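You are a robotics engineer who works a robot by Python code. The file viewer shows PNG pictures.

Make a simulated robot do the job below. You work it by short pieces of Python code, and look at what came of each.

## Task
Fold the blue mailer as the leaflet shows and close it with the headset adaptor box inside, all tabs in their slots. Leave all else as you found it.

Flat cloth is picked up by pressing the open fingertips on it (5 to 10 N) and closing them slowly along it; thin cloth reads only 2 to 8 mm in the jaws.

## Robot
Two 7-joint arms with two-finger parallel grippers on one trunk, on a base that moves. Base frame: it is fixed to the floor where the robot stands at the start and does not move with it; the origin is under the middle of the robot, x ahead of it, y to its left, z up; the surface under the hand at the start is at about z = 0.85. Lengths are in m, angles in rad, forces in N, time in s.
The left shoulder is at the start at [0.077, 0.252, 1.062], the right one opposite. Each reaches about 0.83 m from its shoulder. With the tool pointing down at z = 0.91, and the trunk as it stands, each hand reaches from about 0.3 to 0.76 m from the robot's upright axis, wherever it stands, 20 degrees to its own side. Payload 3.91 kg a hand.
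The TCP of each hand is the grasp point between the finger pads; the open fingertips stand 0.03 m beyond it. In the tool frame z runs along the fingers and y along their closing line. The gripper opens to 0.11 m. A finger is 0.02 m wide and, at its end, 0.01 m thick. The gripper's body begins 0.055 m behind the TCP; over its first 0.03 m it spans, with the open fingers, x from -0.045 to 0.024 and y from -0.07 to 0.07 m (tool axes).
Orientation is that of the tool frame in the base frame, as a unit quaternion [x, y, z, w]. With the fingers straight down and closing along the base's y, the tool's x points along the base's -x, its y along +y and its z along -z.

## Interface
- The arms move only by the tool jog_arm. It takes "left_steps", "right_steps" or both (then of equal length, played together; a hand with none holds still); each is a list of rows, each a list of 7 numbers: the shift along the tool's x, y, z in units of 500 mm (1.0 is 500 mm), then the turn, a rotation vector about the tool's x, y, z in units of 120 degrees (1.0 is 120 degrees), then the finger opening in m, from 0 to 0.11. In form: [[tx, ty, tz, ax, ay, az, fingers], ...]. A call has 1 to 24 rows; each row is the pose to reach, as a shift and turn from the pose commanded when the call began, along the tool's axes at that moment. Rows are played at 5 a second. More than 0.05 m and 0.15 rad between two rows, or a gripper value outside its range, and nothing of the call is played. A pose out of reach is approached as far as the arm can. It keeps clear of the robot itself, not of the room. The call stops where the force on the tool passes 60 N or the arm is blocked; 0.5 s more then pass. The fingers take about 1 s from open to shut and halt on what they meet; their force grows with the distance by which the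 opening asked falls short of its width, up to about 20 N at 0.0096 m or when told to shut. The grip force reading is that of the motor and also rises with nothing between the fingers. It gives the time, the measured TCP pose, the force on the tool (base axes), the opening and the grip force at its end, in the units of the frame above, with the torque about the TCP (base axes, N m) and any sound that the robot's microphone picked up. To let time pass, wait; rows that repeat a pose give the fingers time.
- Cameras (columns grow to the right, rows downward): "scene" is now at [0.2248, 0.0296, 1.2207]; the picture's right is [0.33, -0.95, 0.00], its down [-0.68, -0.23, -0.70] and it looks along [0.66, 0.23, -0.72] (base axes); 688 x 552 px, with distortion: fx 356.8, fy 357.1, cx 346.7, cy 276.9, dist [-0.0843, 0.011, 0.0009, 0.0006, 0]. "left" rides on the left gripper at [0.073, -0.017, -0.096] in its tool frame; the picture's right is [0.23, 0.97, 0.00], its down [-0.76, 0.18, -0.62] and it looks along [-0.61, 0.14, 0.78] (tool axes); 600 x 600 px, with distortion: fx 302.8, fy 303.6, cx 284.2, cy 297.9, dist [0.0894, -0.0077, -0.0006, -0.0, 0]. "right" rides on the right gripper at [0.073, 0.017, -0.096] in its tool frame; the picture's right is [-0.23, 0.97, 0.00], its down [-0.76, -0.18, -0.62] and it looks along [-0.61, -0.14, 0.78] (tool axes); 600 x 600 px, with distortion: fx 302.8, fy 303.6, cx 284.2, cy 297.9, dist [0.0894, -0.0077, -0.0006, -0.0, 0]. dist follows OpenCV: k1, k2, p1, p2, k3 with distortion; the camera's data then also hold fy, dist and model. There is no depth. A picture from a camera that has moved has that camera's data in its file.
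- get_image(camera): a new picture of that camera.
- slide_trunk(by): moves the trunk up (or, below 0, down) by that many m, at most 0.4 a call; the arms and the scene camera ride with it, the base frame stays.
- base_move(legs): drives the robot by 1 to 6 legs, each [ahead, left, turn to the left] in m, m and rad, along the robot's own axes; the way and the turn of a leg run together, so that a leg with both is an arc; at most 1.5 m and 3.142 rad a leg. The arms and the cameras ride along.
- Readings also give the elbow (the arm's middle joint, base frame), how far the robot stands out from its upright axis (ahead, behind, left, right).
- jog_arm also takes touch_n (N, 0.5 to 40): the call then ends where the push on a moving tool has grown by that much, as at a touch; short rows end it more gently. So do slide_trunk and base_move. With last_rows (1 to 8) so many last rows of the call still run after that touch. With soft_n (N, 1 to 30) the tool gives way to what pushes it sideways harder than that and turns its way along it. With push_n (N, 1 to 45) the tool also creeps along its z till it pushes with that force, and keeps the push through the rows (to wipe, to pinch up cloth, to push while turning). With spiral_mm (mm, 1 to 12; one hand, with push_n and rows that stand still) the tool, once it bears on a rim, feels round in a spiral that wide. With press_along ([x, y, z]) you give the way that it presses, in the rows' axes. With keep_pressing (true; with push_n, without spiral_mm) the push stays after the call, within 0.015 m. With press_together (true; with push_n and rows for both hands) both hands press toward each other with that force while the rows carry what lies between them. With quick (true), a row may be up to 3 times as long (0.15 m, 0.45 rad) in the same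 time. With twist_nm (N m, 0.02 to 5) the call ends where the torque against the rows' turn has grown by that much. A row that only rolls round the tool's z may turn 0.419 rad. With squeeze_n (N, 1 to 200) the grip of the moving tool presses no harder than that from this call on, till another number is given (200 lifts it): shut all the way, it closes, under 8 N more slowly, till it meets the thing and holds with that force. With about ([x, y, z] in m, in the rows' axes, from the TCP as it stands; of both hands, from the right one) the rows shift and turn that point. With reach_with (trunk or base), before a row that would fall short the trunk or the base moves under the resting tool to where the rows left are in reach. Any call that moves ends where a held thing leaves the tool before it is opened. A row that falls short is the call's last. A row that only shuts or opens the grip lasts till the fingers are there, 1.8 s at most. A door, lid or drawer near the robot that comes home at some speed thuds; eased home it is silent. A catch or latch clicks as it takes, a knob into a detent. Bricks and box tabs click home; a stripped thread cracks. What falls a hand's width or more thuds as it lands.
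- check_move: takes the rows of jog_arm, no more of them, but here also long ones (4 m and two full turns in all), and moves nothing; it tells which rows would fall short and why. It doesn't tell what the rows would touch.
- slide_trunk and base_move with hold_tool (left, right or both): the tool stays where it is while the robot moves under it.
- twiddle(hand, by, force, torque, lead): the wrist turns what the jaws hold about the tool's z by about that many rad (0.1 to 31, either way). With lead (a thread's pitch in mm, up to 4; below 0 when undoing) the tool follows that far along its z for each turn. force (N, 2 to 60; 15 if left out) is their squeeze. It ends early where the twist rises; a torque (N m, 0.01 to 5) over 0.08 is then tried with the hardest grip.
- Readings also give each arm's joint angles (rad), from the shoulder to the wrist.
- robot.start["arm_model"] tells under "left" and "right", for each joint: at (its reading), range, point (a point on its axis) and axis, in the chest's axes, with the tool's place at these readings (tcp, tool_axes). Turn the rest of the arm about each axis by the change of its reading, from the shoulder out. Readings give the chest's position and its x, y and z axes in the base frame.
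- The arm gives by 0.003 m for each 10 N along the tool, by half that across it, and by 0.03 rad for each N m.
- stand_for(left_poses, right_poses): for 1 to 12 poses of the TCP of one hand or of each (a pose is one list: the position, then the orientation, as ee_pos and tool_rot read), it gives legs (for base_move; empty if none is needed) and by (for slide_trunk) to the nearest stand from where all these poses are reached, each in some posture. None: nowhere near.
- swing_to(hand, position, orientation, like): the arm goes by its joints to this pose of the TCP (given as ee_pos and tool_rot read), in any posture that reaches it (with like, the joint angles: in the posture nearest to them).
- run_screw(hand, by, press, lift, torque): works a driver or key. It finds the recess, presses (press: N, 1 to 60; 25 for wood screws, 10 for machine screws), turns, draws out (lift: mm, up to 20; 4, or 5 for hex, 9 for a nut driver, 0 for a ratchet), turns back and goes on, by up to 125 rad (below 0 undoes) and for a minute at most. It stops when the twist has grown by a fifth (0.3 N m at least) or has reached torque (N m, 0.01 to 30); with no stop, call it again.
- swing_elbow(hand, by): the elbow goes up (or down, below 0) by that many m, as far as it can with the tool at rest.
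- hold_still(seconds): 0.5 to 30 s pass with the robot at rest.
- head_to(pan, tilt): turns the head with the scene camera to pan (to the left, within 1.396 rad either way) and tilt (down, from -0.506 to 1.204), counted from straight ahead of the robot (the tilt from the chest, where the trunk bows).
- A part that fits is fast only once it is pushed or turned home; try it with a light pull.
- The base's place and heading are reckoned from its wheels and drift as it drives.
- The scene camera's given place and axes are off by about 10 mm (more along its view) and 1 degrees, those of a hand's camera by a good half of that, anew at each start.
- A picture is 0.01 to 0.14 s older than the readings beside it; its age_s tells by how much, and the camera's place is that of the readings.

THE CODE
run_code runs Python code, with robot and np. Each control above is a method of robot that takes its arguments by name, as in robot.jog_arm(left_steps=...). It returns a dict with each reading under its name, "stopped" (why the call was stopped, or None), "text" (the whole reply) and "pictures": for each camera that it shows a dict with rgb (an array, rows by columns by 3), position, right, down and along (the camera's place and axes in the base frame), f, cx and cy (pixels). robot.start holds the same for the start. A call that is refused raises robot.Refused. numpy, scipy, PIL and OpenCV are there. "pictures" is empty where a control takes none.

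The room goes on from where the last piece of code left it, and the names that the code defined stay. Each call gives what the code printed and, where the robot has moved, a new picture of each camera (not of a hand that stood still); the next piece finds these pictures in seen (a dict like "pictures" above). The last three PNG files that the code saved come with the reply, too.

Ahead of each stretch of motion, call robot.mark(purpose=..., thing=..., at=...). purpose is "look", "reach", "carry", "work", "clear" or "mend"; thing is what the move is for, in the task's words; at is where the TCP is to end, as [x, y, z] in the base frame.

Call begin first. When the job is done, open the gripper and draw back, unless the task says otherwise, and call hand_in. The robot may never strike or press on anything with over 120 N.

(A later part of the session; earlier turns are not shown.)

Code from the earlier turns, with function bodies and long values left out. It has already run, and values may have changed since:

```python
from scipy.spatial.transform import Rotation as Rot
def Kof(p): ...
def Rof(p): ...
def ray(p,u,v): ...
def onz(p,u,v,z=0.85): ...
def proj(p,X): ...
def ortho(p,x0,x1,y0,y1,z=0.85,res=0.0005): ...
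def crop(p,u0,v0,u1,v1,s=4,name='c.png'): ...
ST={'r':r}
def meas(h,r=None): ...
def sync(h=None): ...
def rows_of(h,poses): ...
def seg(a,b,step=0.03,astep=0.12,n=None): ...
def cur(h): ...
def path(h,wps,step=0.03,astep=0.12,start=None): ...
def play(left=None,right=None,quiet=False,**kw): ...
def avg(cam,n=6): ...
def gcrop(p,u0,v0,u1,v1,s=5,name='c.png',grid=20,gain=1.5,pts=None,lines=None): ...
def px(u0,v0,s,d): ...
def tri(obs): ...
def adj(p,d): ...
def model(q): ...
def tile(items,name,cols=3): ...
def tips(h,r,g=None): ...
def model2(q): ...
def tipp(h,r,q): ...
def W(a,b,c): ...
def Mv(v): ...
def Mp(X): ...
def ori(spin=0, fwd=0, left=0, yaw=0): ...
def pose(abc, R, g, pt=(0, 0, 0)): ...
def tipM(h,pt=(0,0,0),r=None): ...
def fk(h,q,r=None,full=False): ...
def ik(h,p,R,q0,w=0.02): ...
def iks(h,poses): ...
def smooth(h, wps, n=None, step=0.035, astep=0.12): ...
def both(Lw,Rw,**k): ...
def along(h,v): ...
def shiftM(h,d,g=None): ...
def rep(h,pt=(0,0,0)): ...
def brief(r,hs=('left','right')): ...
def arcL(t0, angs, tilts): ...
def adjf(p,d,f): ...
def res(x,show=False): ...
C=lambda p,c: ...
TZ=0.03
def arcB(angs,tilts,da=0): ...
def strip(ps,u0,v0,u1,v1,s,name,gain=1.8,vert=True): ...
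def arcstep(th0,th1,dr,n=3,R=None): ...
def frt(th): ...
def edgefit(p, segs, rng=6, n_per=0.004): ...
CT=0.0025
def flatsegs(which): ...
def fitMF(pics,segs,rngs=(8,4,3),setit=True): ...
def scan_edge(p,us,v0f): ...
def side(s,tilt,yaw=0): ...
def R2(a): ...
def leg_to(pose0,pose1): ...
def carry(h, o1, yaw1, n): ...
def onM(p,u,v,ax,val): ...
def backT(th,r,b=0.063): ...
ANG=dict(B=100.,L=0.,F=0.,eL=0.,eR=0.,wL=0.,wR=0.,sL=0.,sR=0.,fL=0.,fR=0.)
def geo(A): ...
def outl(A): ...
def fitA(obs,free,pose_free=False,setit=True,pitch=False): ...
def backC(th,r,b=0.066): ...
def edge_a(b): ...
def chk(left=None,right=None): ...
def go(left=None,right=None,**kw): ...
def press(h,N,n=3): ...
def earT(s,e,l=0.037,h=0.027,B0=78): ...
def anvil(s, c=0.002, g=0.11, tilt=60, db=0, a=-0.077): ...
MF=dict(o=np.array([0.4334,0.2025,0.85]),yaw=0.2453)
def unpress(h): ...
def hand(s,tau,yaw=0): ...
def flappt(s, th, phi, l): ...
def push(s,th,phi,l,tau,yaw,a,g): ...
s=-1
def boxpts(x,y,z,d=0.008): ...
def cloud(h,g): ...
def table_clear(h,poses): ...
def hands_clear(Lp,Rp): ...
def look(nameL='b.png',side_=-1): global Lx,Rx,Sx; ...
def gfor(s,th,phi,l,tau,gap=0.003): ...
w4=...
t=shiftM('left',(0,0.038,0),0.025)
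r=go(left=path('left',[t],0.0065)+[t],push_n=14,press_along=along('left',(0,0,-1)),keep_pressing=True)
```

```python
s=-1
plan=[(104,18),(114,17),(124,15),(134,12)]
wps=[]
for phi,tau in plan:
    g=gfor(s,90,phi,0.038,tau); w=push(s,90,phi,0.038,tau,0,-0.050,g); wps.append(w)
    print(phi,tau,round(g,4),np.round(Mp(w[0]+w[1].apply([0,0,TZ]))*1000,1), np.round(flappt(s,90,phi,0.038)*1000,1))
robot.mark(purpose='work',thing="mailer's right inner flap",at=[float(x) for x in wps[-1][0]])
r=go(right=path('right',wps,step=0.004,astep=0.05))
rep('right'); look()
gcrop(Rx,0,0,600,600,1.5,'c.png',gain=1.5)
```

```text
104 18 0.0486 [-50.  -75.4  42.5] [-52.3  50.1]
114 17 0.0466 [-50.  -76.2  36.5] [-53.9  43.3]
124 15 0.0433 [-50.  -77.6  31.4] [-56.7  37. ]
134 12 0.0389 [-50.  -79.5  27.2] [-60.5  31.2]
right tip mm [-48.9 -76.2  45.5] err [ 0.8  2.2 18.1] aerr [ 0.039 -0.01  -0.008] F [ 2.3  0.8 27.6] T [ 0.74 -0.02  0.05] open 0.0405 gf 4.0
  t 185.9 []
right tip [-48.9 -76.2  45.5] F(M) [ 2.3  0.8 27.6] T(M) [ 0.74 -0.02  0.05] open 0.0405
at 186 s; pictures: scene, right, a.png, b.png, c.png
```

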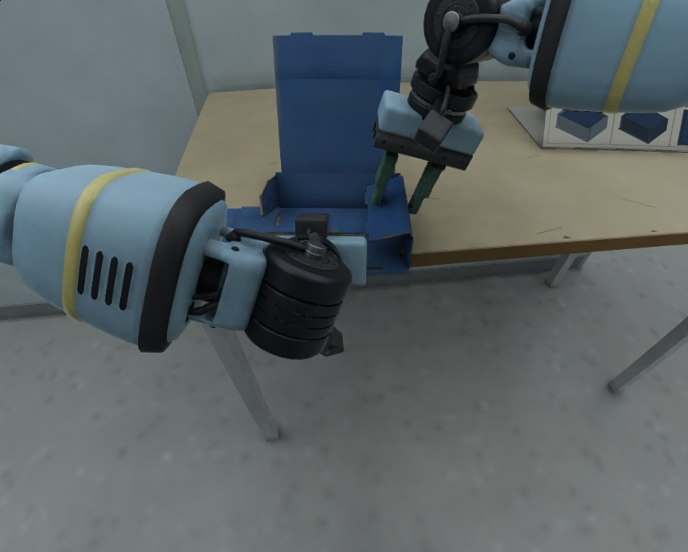

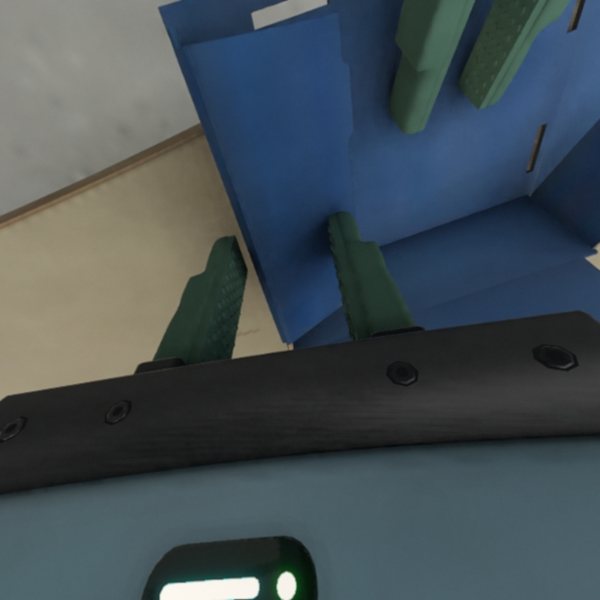

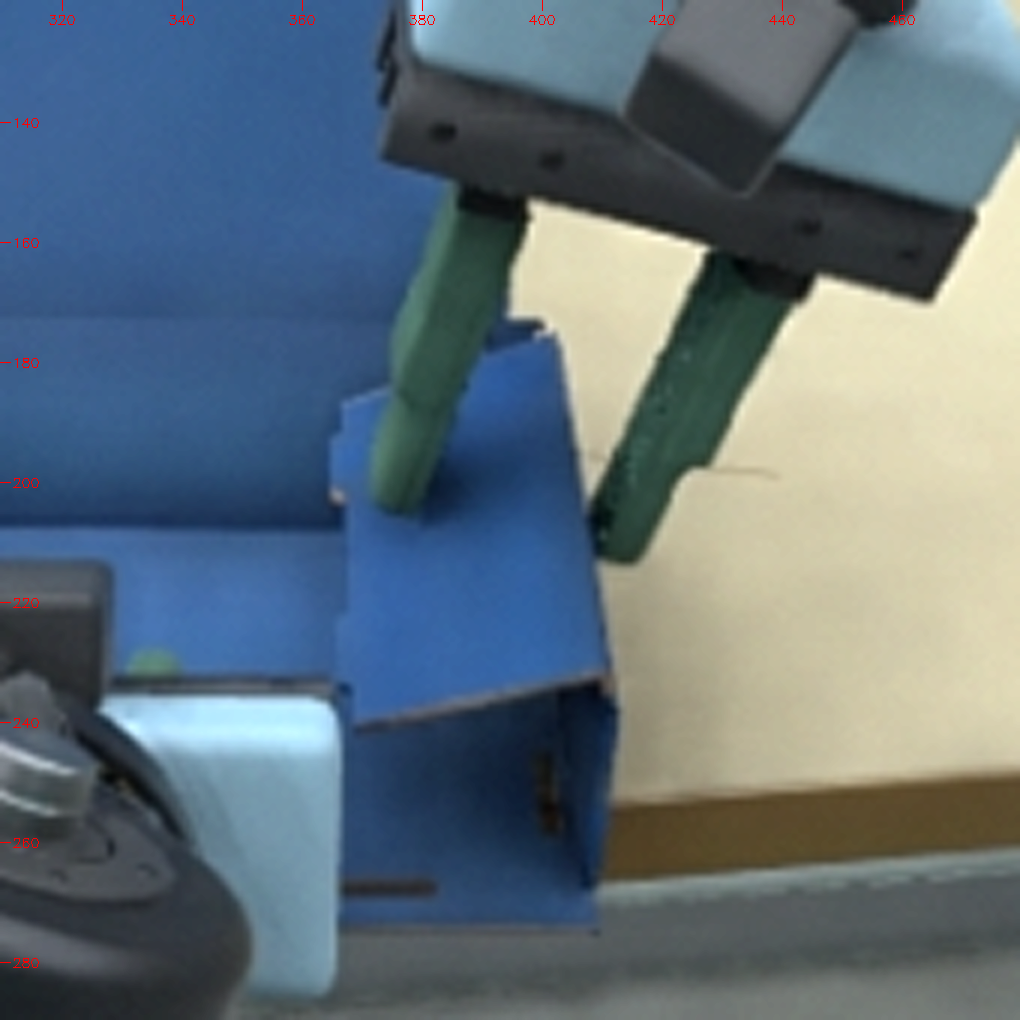

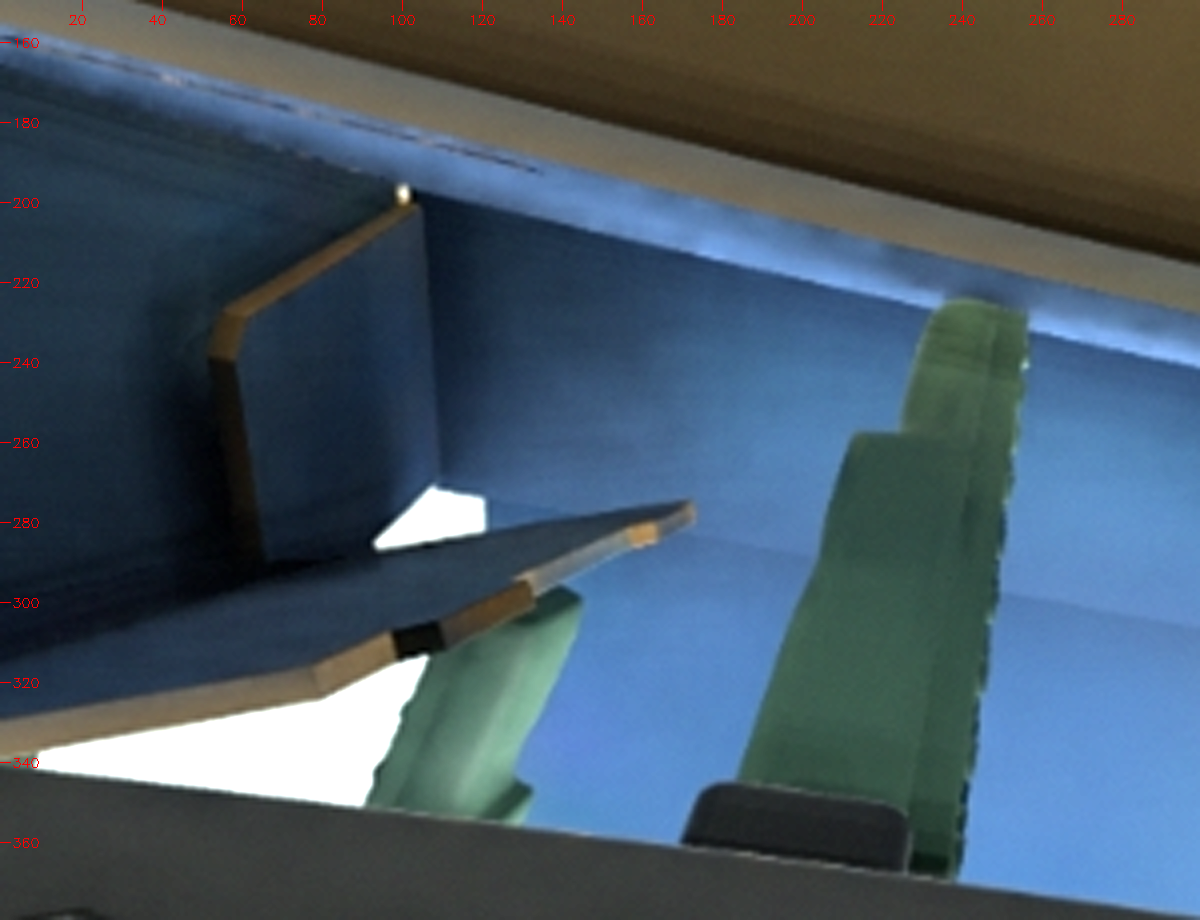

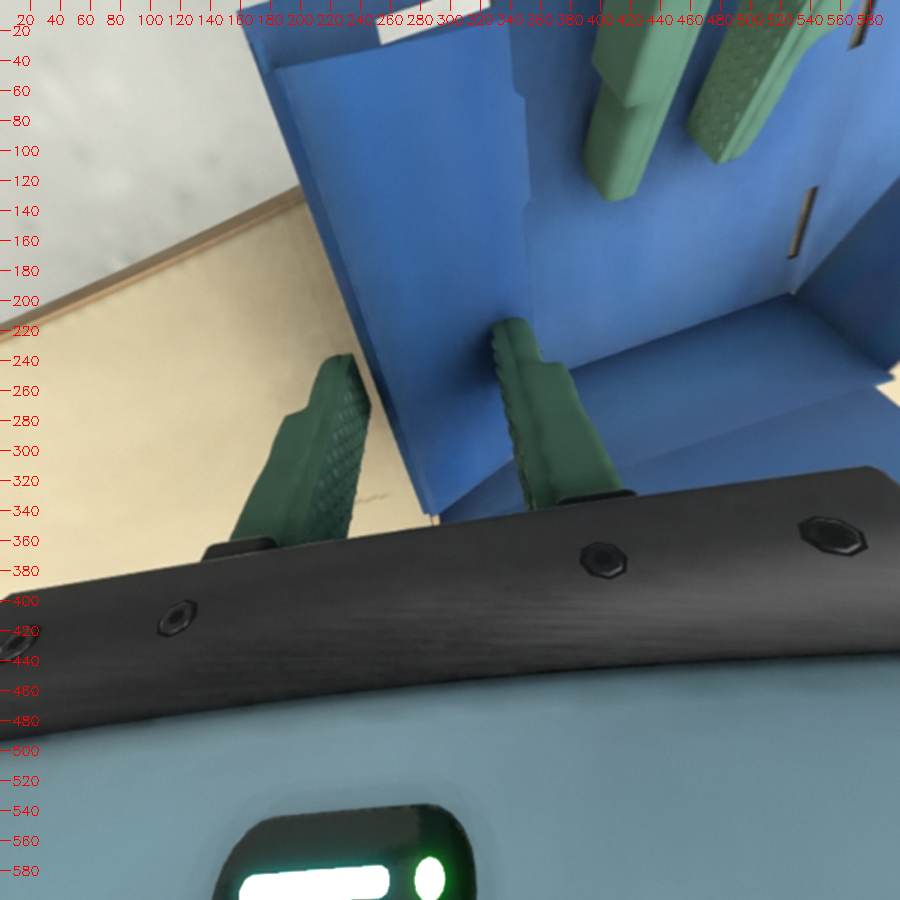

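```python
ANG.update(wR=88,sR=55,fR=58,eR=90,B=72)
obsS={'R_sh':(399.5,173),'R_fNO':(369,240.5),'R_fFO':(367,187),'R_spN':(411,231.5),'R_spF':(401,175.5),'R_wNO':(412.5,238),'R_bN':(409,275),'R_lr':(394.3,172.5)}
obsL={'R_eN2':(57,228),'R_eON':(55,240),'R_fFO':(172,277),'R_fNO':(79,320),'R_lr':(120.5,274)}
fitA([(Sx,obsS),(Lx,obsL)],['B','eR','wR','sR','fR'],pose_free=False)
P=geo(ANG)
for k in ['R_eC','R_eOF','R_eIF','R_spF','R_fFO','R_wFO','R_sh']: print(k,np.round(P[k]*1000,1))
```

```text
{'B': 69.3, 'eR': 94.4, 'wR': 91.6, 'sR': 25.4, 'fR': 82.9, 'dx': 0.0, 'dy': -0.0, 'dyaw': -0.0, 'pitch': -0.0} res [ 0.2 -0.4 -1.   0.2 -0.7  0.1 -0.8  0.5  0.5  0.4 -0.3 -0.5 -0.4 -0.  -0.8  0.   0.4  0.4 -0.3 -1.4  0.6 -1.8 -0.7  0.7  1.  -1.4]
R_eC [-13.  -87.8  60.1]
R_eOF [-40.6 -85.9  55. ]
R_eIF [ 17.4 -90.3  48.6]
R_spF [ -3.2 -90.1  60.7]
R_fFO [ -5.9 -42.1  43.3]
R_wFO [  1.  -92.7  55.6]
R_sh [ 18.8 -90.3  52.2]
at 186 s; pictures: none, as the robot has not moved
```

```python
gcrop(Sx,220,150,330,260,9,'a.png',gain=1.8,lines=outl(ANG))
gcrop(Rx,450,20,600,300,4,'b.png',gain=1.8,lines=outl(ANG))
gcrop(Lx,300,170,600,400,4,'c.png',gain=2,lines=outl(ANG))
```

```text
at 186 s; pictures: a.png, b.png, c.png
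```

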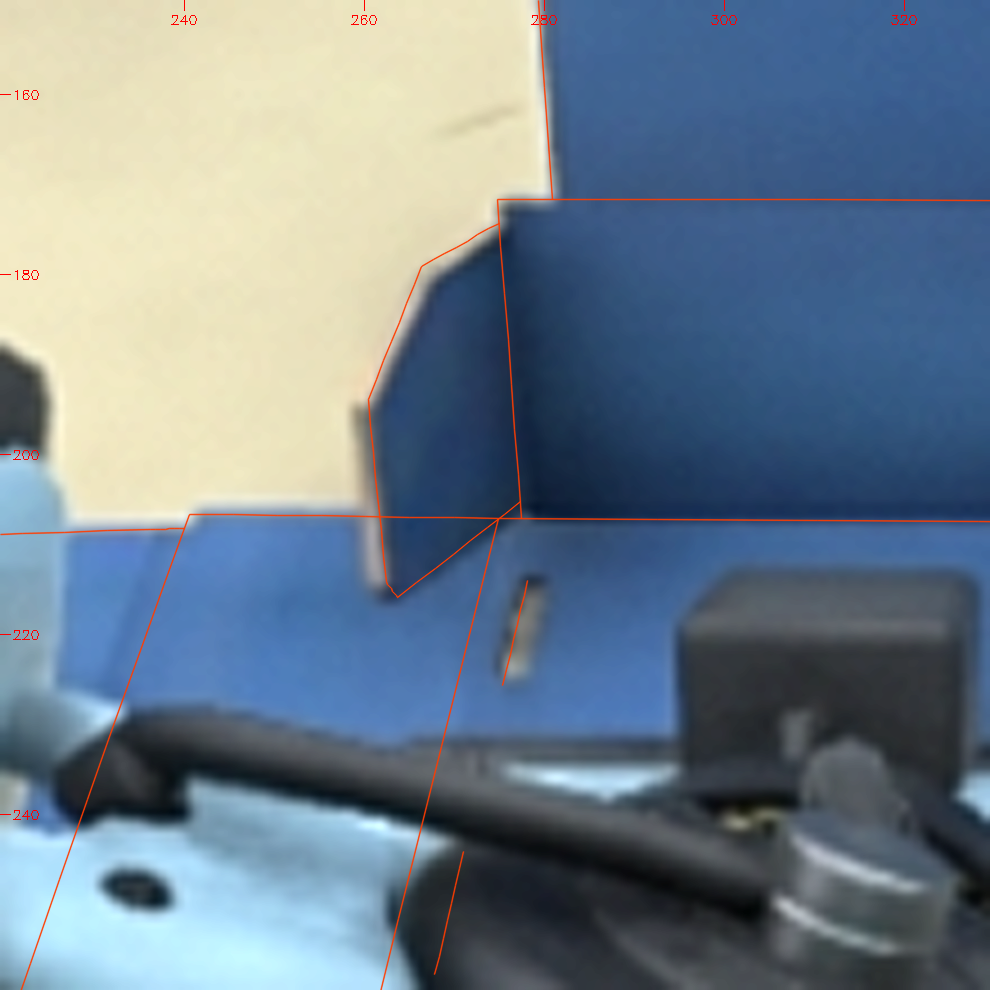

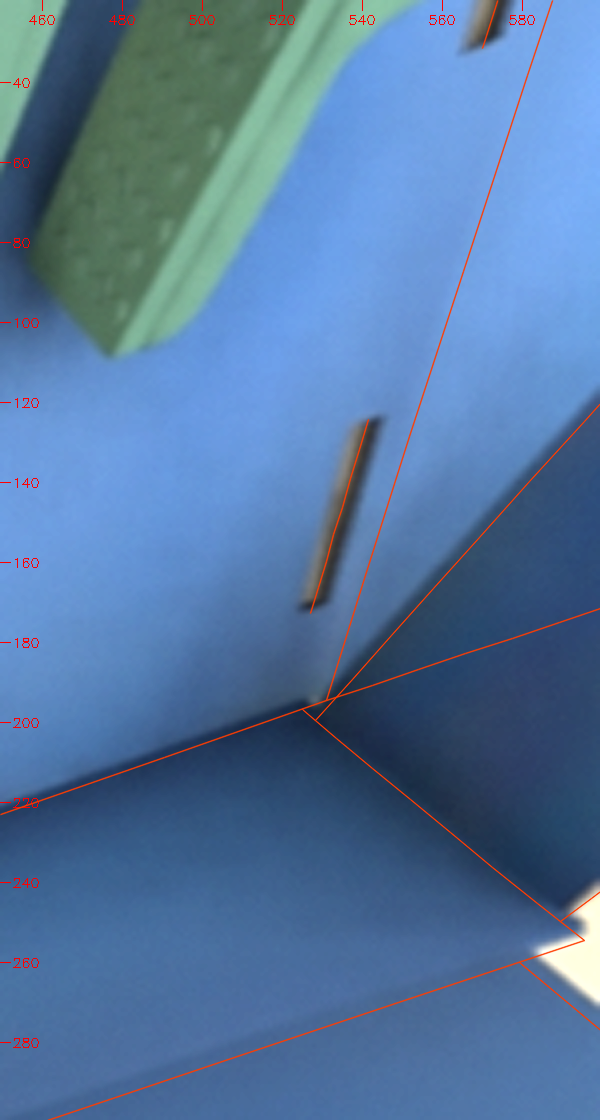

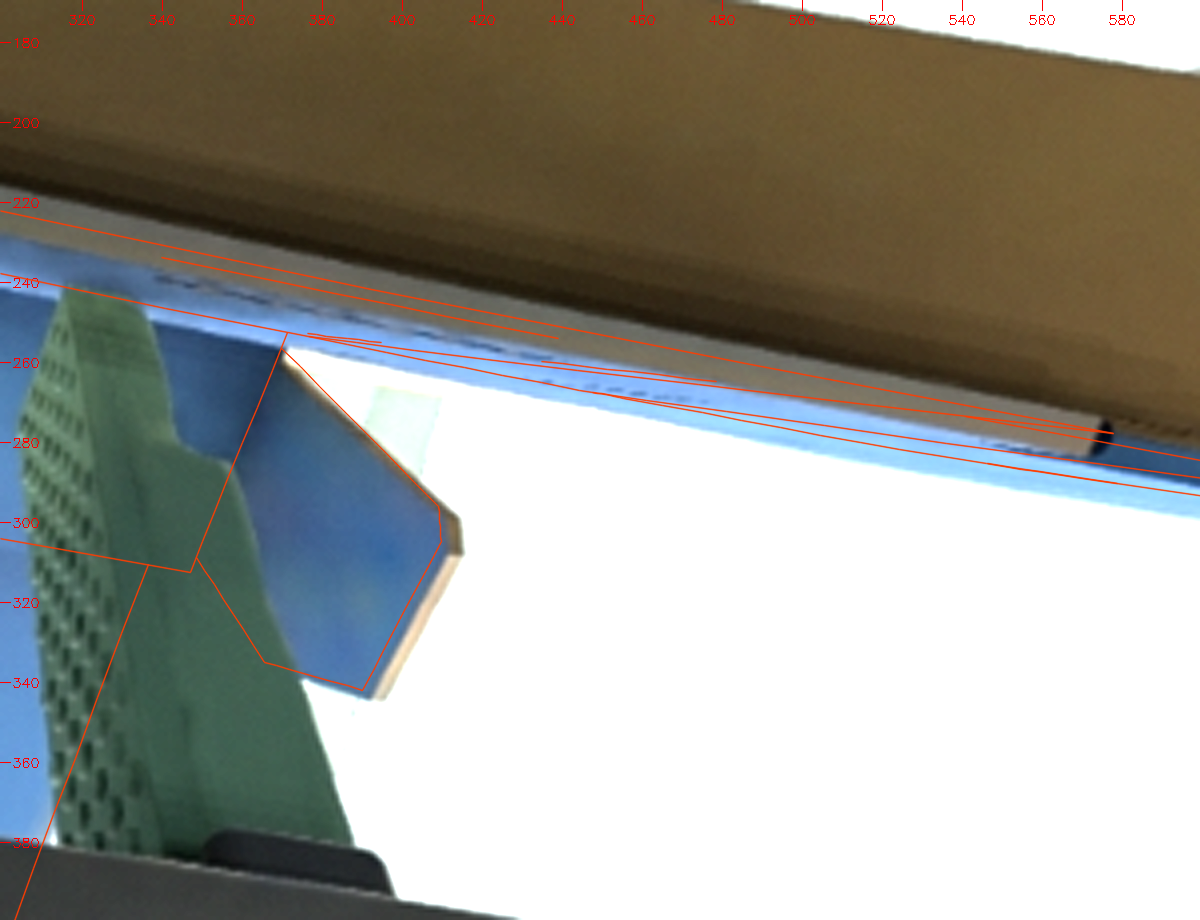

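```python
def earpose(s,B,e,h,l,wang,g,back=0):
    Bw=np.radians(B); er=np.radians(e); eb=np.array([np.cos(Bw),0,np.sin(Bw)]); nb=np.array([-np.sin(Bw),0,np.cos(Bw)]); y=np.array([0,s,0.])
    ee=y*np.cos(er)+nb*np.sin(er); p=np.array([0,0,CT])+h*eb+y*0.0903+l*ee
    w=np.cos(np.radians(wang))*eb+np.sin(np.radians(wang))*ee; z=-w; n=np.cross(eb,ee); n=n*np.sign(n[1]); x=np.cross(n,z)
    R=Rot.from_euler('z',MF['yaw'])*Rot.from_matrix(np.c_[x,n,z])
    return pose(p+back*w,R,g)
Rb=push(-1,90.5,99,0.038,18,0,-0.049,0.047)
g0=earpose(1,69.3,79.5,0.016,0.020,52,0.03); pre=earpose(1,69.3,79.5,0.016,0.020,52,0.03,0.06)
print(np.round(Mp(g0[0]+g0[1].apply([0,0,TZ]))*1000,1),np.round(Mp(pre[0]+pre[1].apply([0,0,TZ]))*1000,1))
fin=[earpose(1,B,79.5,0.016,0.020,52,0.0) for B in (75,80,85,90)]
robot.mark(purpose='mend',thing="mailer's right inner flap",at=[float(x) for x in Rb[0]])
r=go(right=path('right',[Rb],step=0.004,astep=0.05))
unpress('left')
mid=pose((-0.082,0.045,0.050),ori(0,48),0.028)
Lp=smooth('left',[mid,pre,g0],step=0.022)
print(len(Lp),hands_clear(Lp+fin,[Rb]).min(),table_clear('left',Lp[3:]+fin),chk(left=Lp+fin))
Rfin=[push(-1,90,phi,0.038,tau,0,-0.05,gfor(-1,90,phi,0.038,tau)) for phi,tau in ((110,18),(130,13),(150,7),(170,2),(180,0))]
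print(hands_clear([fin[-1]],Rfin))
rep('left'); rep('right')
```

```text
[-12.7  93.9  24.4] [-43.2 102.6  75.4]
right tip mm [-48.8 -72.9  47.6] err [0.2 0.9 1.7] aerr [ 0.003  0.001 -0.003] F [ 0.5 -0.5  0.5] T [ 0.05  0.03 -0.01] open 0.0468 gf 0.0
  t 187.6 []
12 0.047 {'fingers': (0.0106, 12), 'body': (0.0503, 12), 'cam': (0.0453, 12)} True
[0.082 0.07  0.06  0.055 0.055]
left tip [-72.3  18.1  10.3] F(M) [-0.2 -0.2 13.9] T(M) [ 0.03 -0.3   0.05] open 0.0253
right tip [-48.8 -72.9  47.6] F(M) [ 0.5 -0.5  0.5] T(M) [ 0.05  0.03 -0.01] open 0.0468
at 188 s; pictures: scene, right
```

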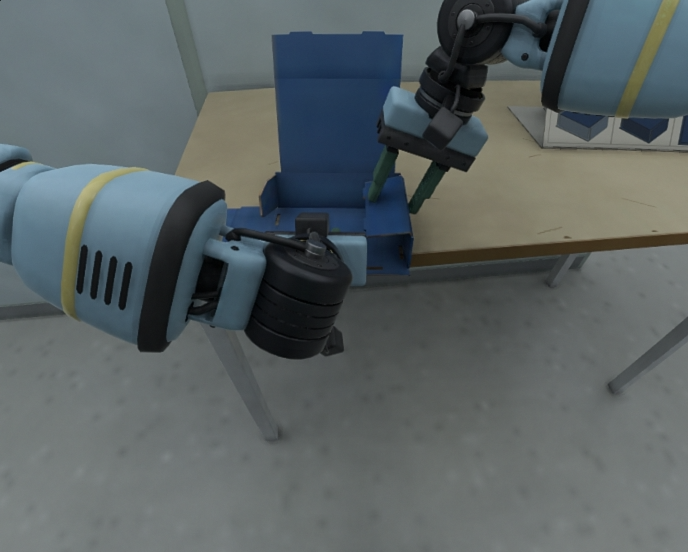

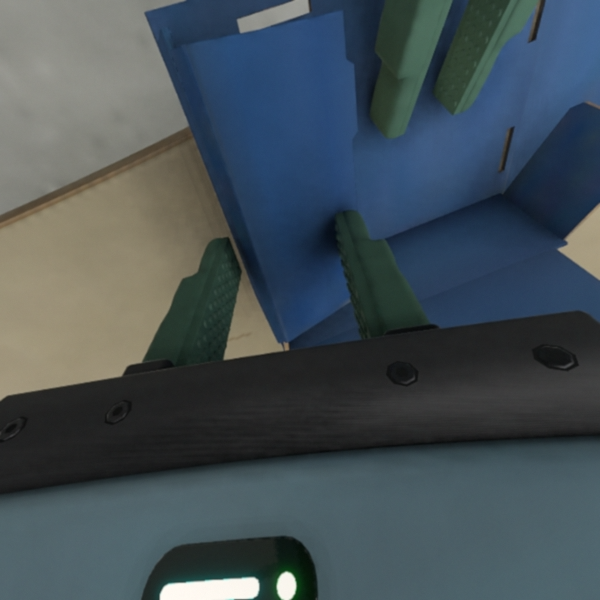

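```python
r=go(right=[shiftM('right',(0,0,-0.003))])
unpress('left')
robot.mark(purpose='reach',thing="mailer's left ear",at=[float(x) for x in g0[0]])
Lp=smooth('left',[mid,pre],step=0.022)
r=go(left=Lp)
rep('right')
Rx=C(avg('right',2),'right'); Lx=C(avg('left',2),'left'); Sx=C(avg('scene',2),'scene')
gcrop(Sx,220,100,440,300,5,'a.png',gain=1.8,lines=outl(ANG))
gcrop(Lx,0,0,600,420,2,'b.png',gain=1.8,lines=outl(ANG))
```

```text
right tip mm [-48.4 -75.   45.2] err [ 0.6 -1.2  2.3] aerr [ 0.003  0.001 -0.003] F [ 0.3 -0.   2.2] T [ 0.07  0.   -0.01] open 0.0467 gf 0.2
  t 188.1 []
left tip mm [-41.9 103.8  76.2] err [1.4 1.2 0.9] aerr [-0.001  0.006  0.002] F [-0.6  0.4  0.5] T [ 0.02 -0.   -0.02] open 0.0299 gf 0.0
  t 190.5 []
right tip [-46.8 -74.2  43.3] F(M) [-0.3  0.1  1.8] T(M) [ 0.11 -0.01  0.04] open 0.0467
at 191 s; pictures: scene, right, left, a.png, b.png
```

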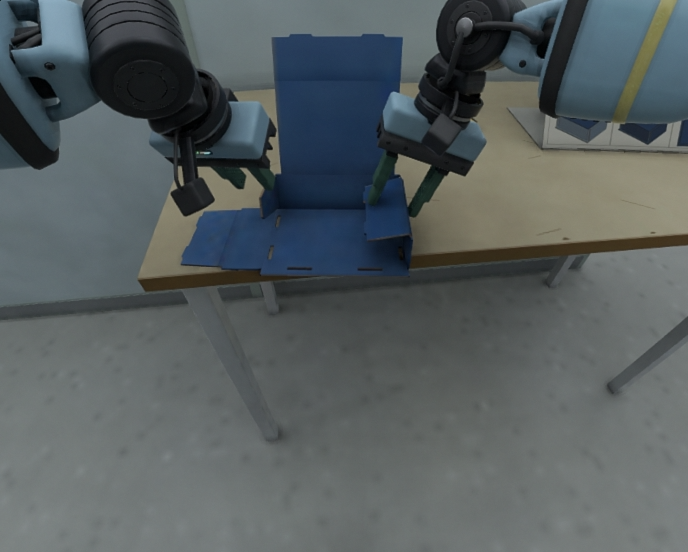

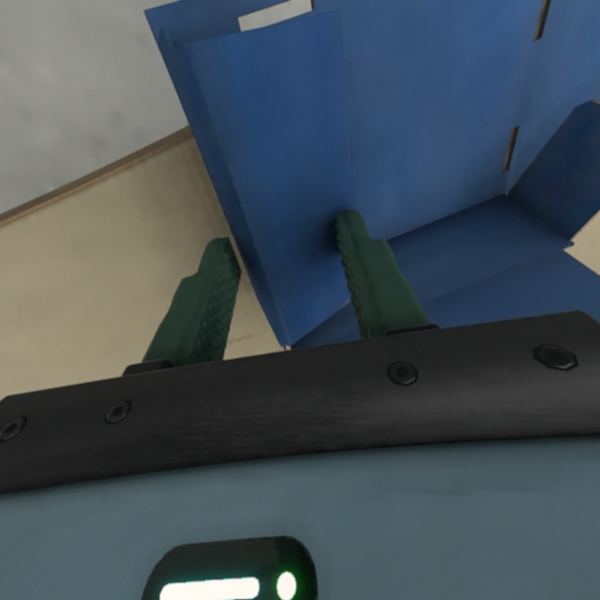

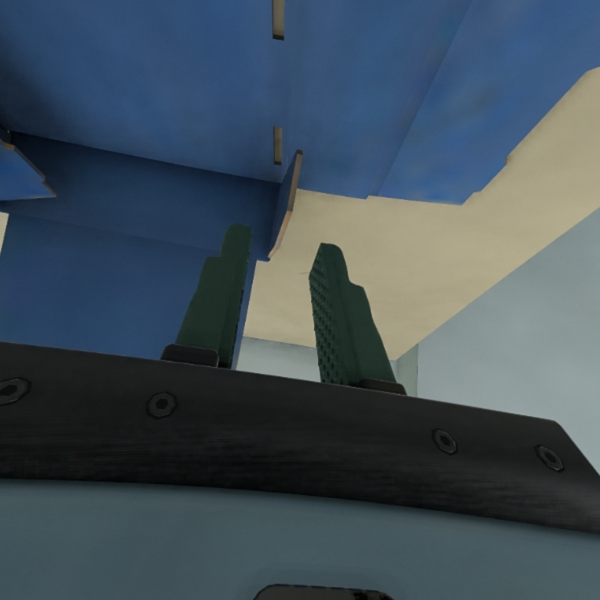

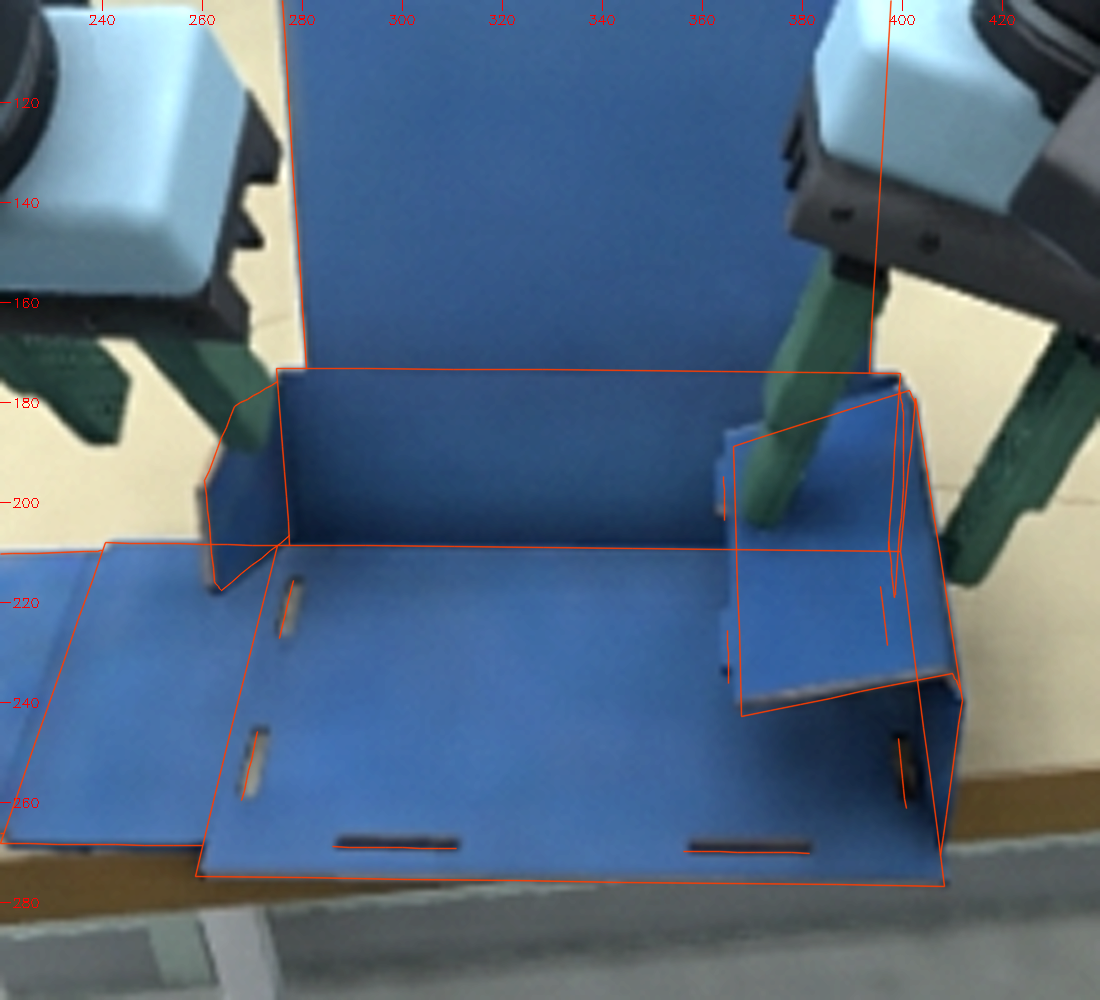

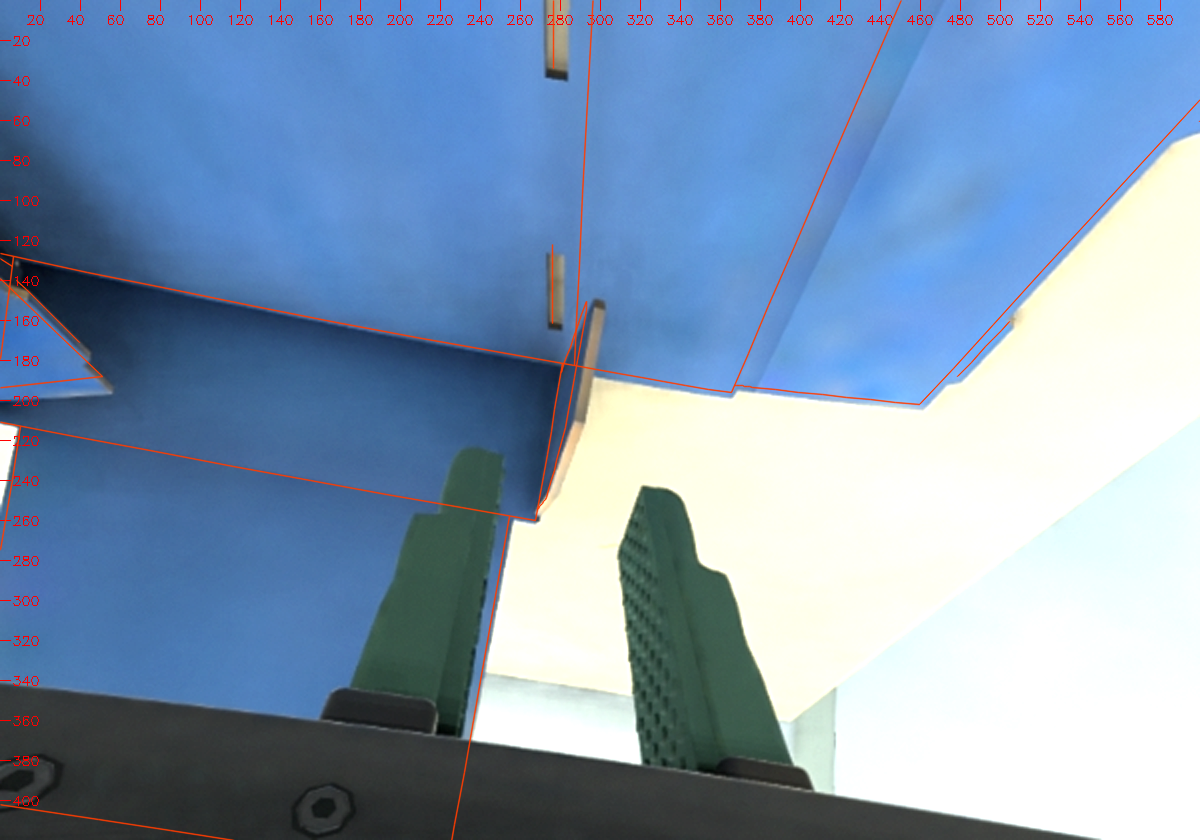

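```python
eL=78
g0=earpose(1,69.3,eL,0.016,0.020,52,0.02)
r=go(left=smooth('left',[g0],step=0.02)+[(g0[0],g0[1],0.0)])
robot.mark(purpose='work',thing="mailer's back wall",at=[float(x) for x in earpose(1,89,eL,0.016,0.020,52,0.0)[0]])
fin=[earpose(1,B,eL,0.016,0.020,52,0.0) for B in np.linspace(69.3,89,7)[1:]]
r=go(left=fin)
rep('right')
Rx=C(avg('right',2),'right'); Lx=C(avg('left',2),'left'); Sx=C(avg('scene',2),'scene')
ANG.update(B=89,eL=eL)
gcrop(Sx,220,20,440,300,4,'a.png',gain=1.8,lines=outl(ANG))
gcrop(Rx,130,0,600,380,2.5,'b.png',gain=1.8,lines=outl(ANG))
```

```text
left tip mm [-14.   93.6  26.8] err [-1.3 -1.   2.4] aerr [ 0.002 -0.001  0.002] F [-0.4 -0.5 -0.2] T [-0.   -0.02 -0.04] open 0.0028 gf 19.5
  t 192.4 []
left tip mm [-19.3  94.5  20.6] err [ 0.  -0.   1.9] aerr [ 0.005  0.003 -0.   ] F [ 0.2 -0.6  0.7] T [ 0.02 -0.05  0.01] open 0.0024 gf 19.6
  t 194.2 []
right tip [-46.7 -74.2  42.8] F(M) [ 0.6 -0.2  1.2] T(M) [ 0.03 -0.    0.02] open 0.0466
at 194 s; pictures: scene, left, a.png, b.png
```

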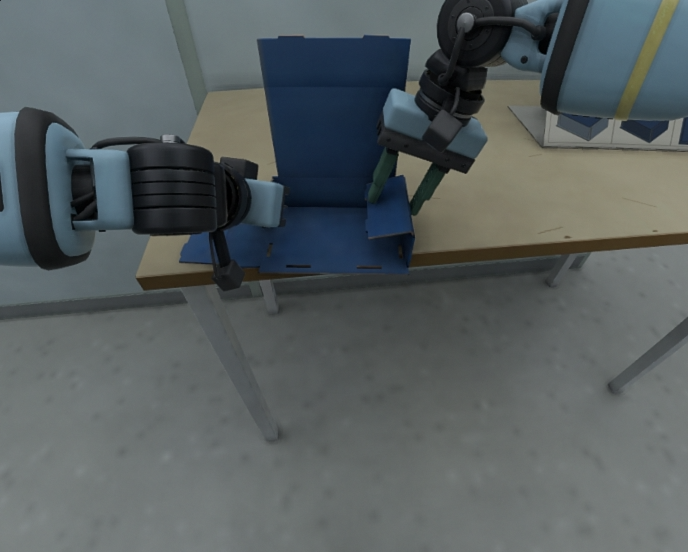

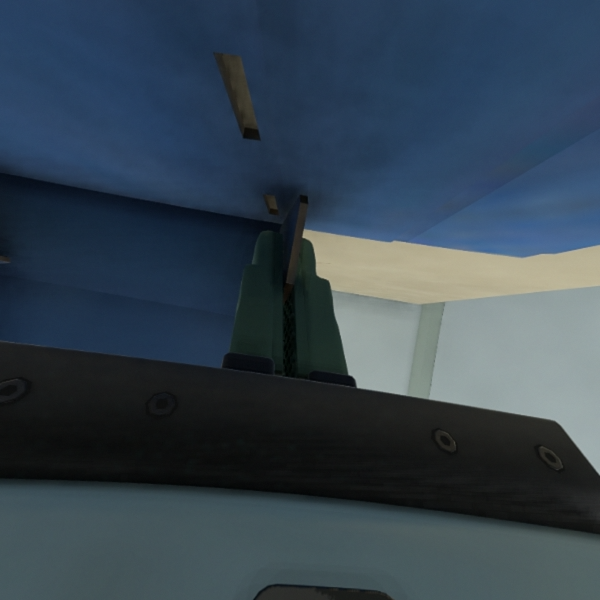

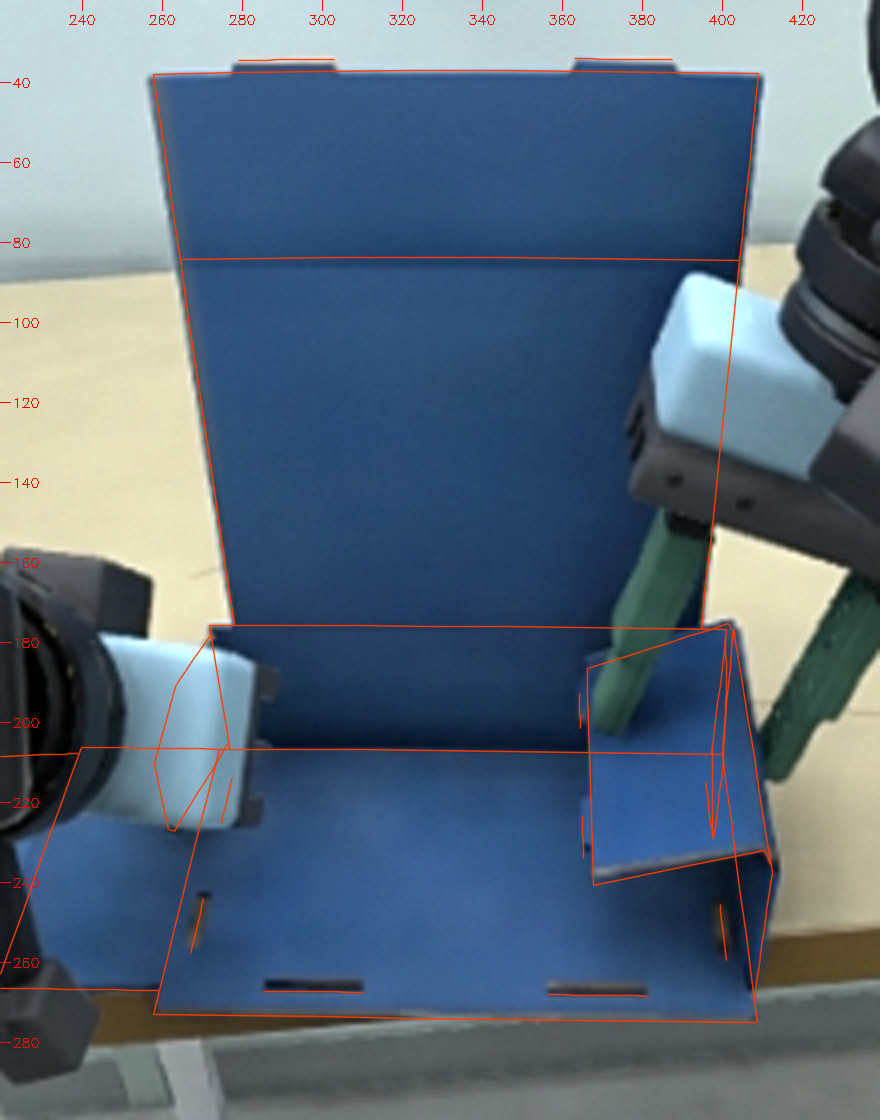

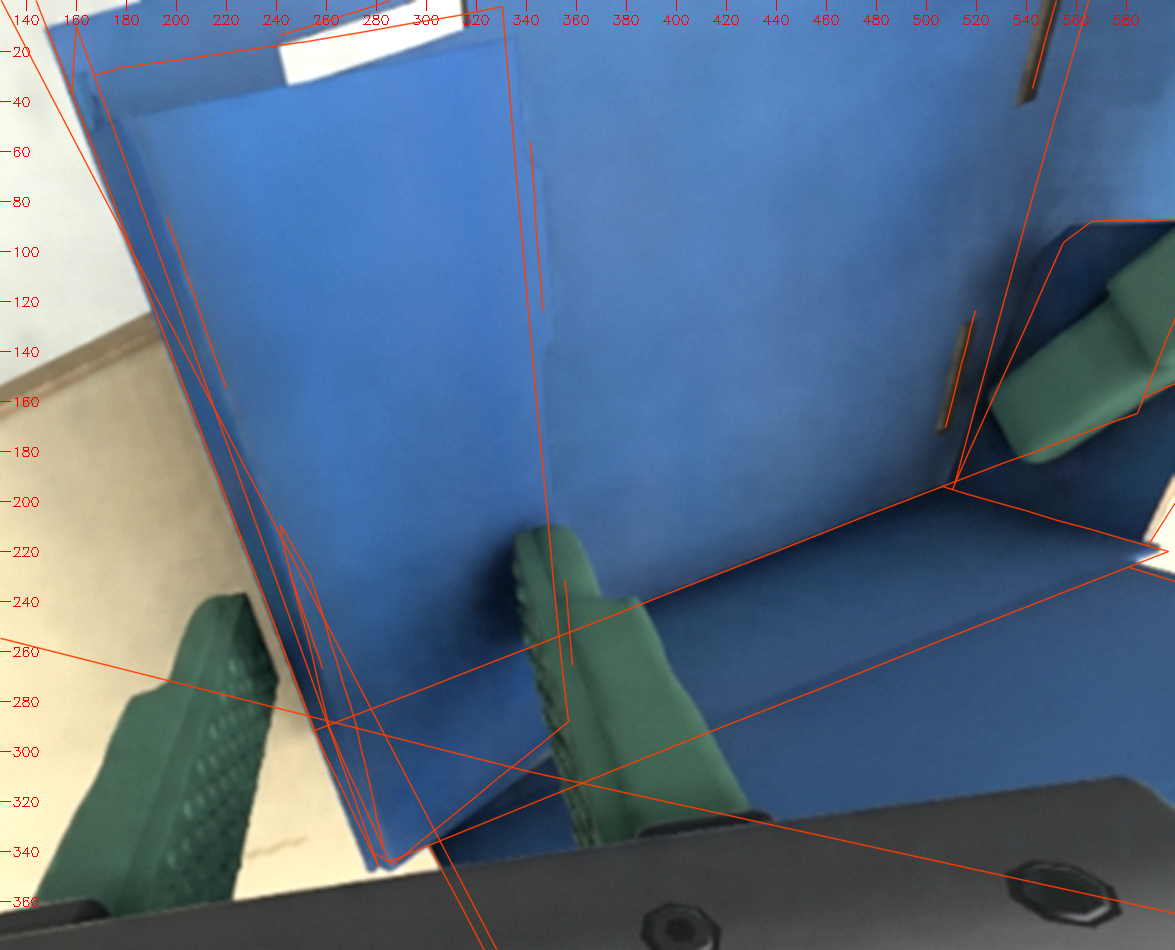

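```python
s=-1
plan=[(110,18,-0.052),(120,16,-0.056),(130,13,-0.059),(140,10,-0.061),(150,7,-0.062)]
wps=[push(s,90,phi,0.038,tau,0,a,gfor(s,90,phi,0.038,tau,0.002)) for phi,tau,a in plan]
robot.mark(purpose='work',thing="mailer's right inner flap",at=[float(x) for x in wps[-1][0]])
r=go(right=path('right',wps,step=0.005,astep=0.06),touch_n=10)
rep('left')
def look3(box=(320,130,450,290),rbox=(130,0,430,380)):
    global Rx,Lx,Sx
    Rx=C(avg('right',2),'right'); Lx=C(avg('left',2),'left'); Sx=C(avg('scene',2),'scene')
    gcrop(Sx,*box,6,'a.png',gain=1.8); gcrop(Rx,*rbox,2.5,'b.png',gain=1.8)
look3()
```

```text
right tip mm [-61.8 -80.8  22.4] err [0.4 2.  0.6] aerr [ 0.004  0.007 -0.007] F [-0.6  1.2  2.1] T [0.02 0.01 0.  ] open 0.0299 gf 0.8
  t 196.2 []
left tip [-19.6  94.5  20.7] F(M) [ 0.2 -1.1  2.3] T(M) [-0.   -0.12  0.02] open 0.0024
at 196 s; pictures: scene, right, a.png, b.png
```

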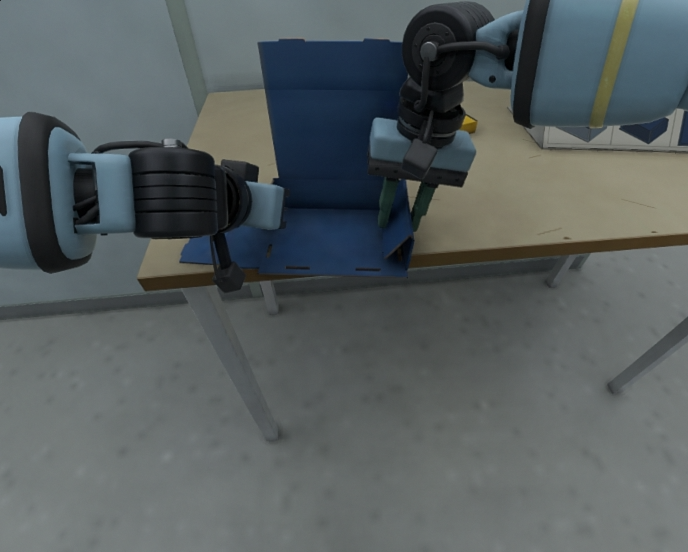

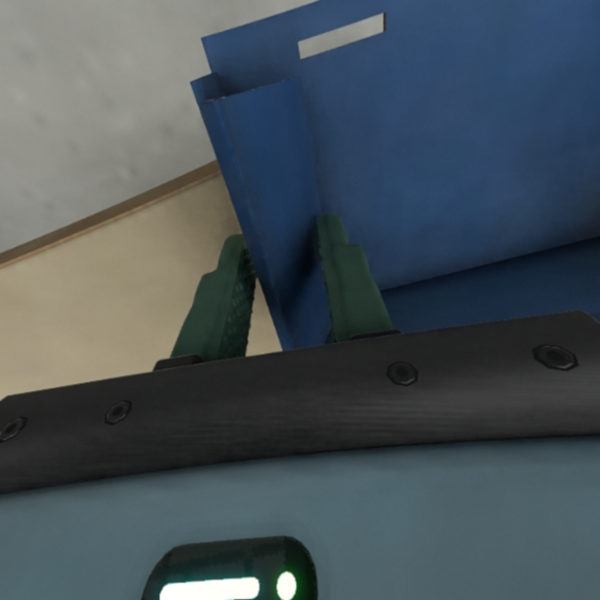

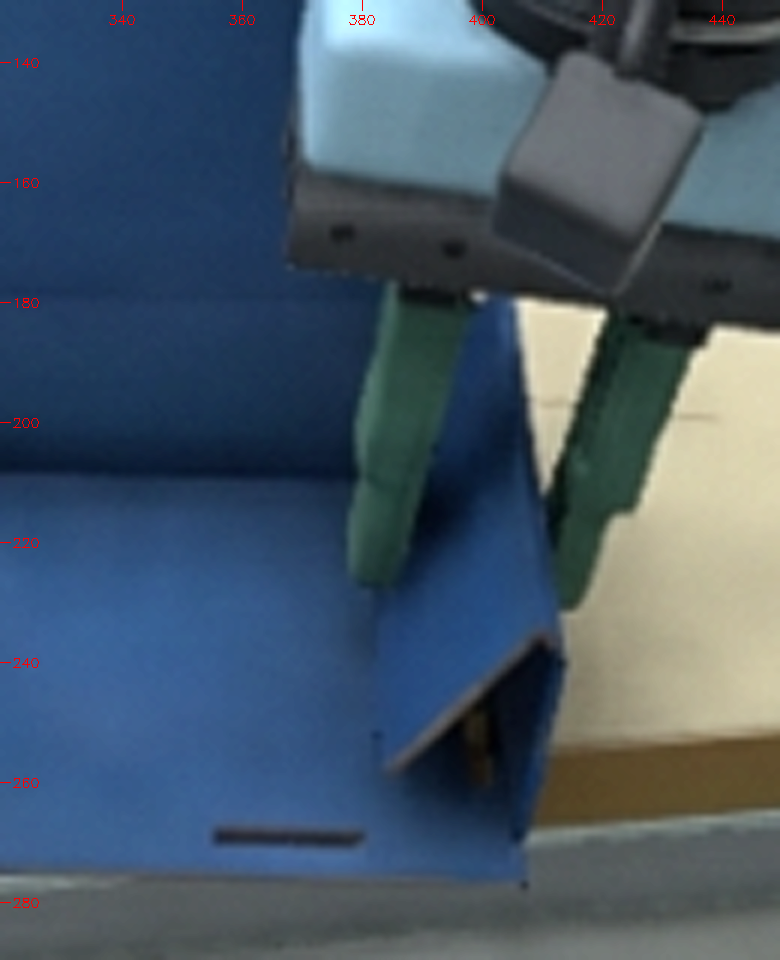

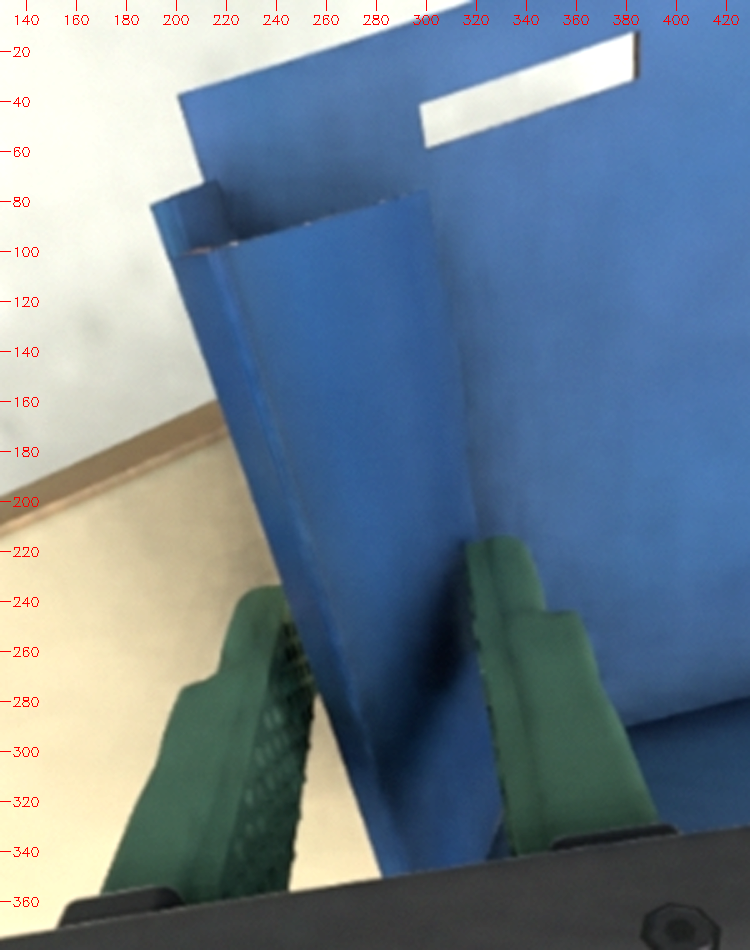

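```python
wps=[pose((-0.062,-0.0855,0.0195),hand(-1,4),0.0235),pose((-0.062,-0.0885,0.018),hand(-1,2),0.016),pose((-0.062,-0.0905,0.017),hand(-1,0),0.006)]
robot.mark(purpose='work',thing="mailer's right inner flap",at=[float(x) for x in wps[-1][0]])
P_=path('right',wps,step=0.002,astep=0.04); print(len(P_))
r=go(right=P_+[P_[-1]]*2)
rep('left'); print(r['text'][-600:])
look3()
```

```text
5
right tip mm [-60.9 -89.2  17.2] err [1.2 1.1 0.2] aerr [ 0.004  0.006 -0.004] F [1.4 2.2 0.3] T [ 0.01  0.01 -0.01] open 0.0102 gf 8.9
  t 197.9 []
left tip [-20.   93.3  19.6] F(M) [-0.  -2.5  2.6] T(M) [ 0.02 -0.01 -0.11] open 0.0024
2, 2.3, 0.3]
right_mean force: [0.3, 2.77, 2.17]
right_ft_torque: [0.01, 0.01, -0.01]
right_opening: 0.0102
right_finger_force: 8.9
right_joint angles: [2.431, 0.255, -1.948, 1.267, -1.201, 1.377, -2.176]
right_elbow: [0.1926, -0.1415, 1.1356]
right joints allow a turn about the tool's z of: [5.411, -0.873]
trunk travel left (down, up): [-0.315, 0.199]
robot x, y, heading: [-0.2343, 0.1115, 0.125]
stands out: [0.657, 0.313, 0.488, 0.387]
chest position: [-0.1778, 0.1201, 1.064]
chest axes: [[0.8342, 0.1051, -0.5413], [-0.125, 0.9922, 0.0], [0.5371, 0.0677, 0.8408]]
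head pan, tilt: [0.0, 0.852]
at 199 s; pictures: scene, right, a.png, b.png
```

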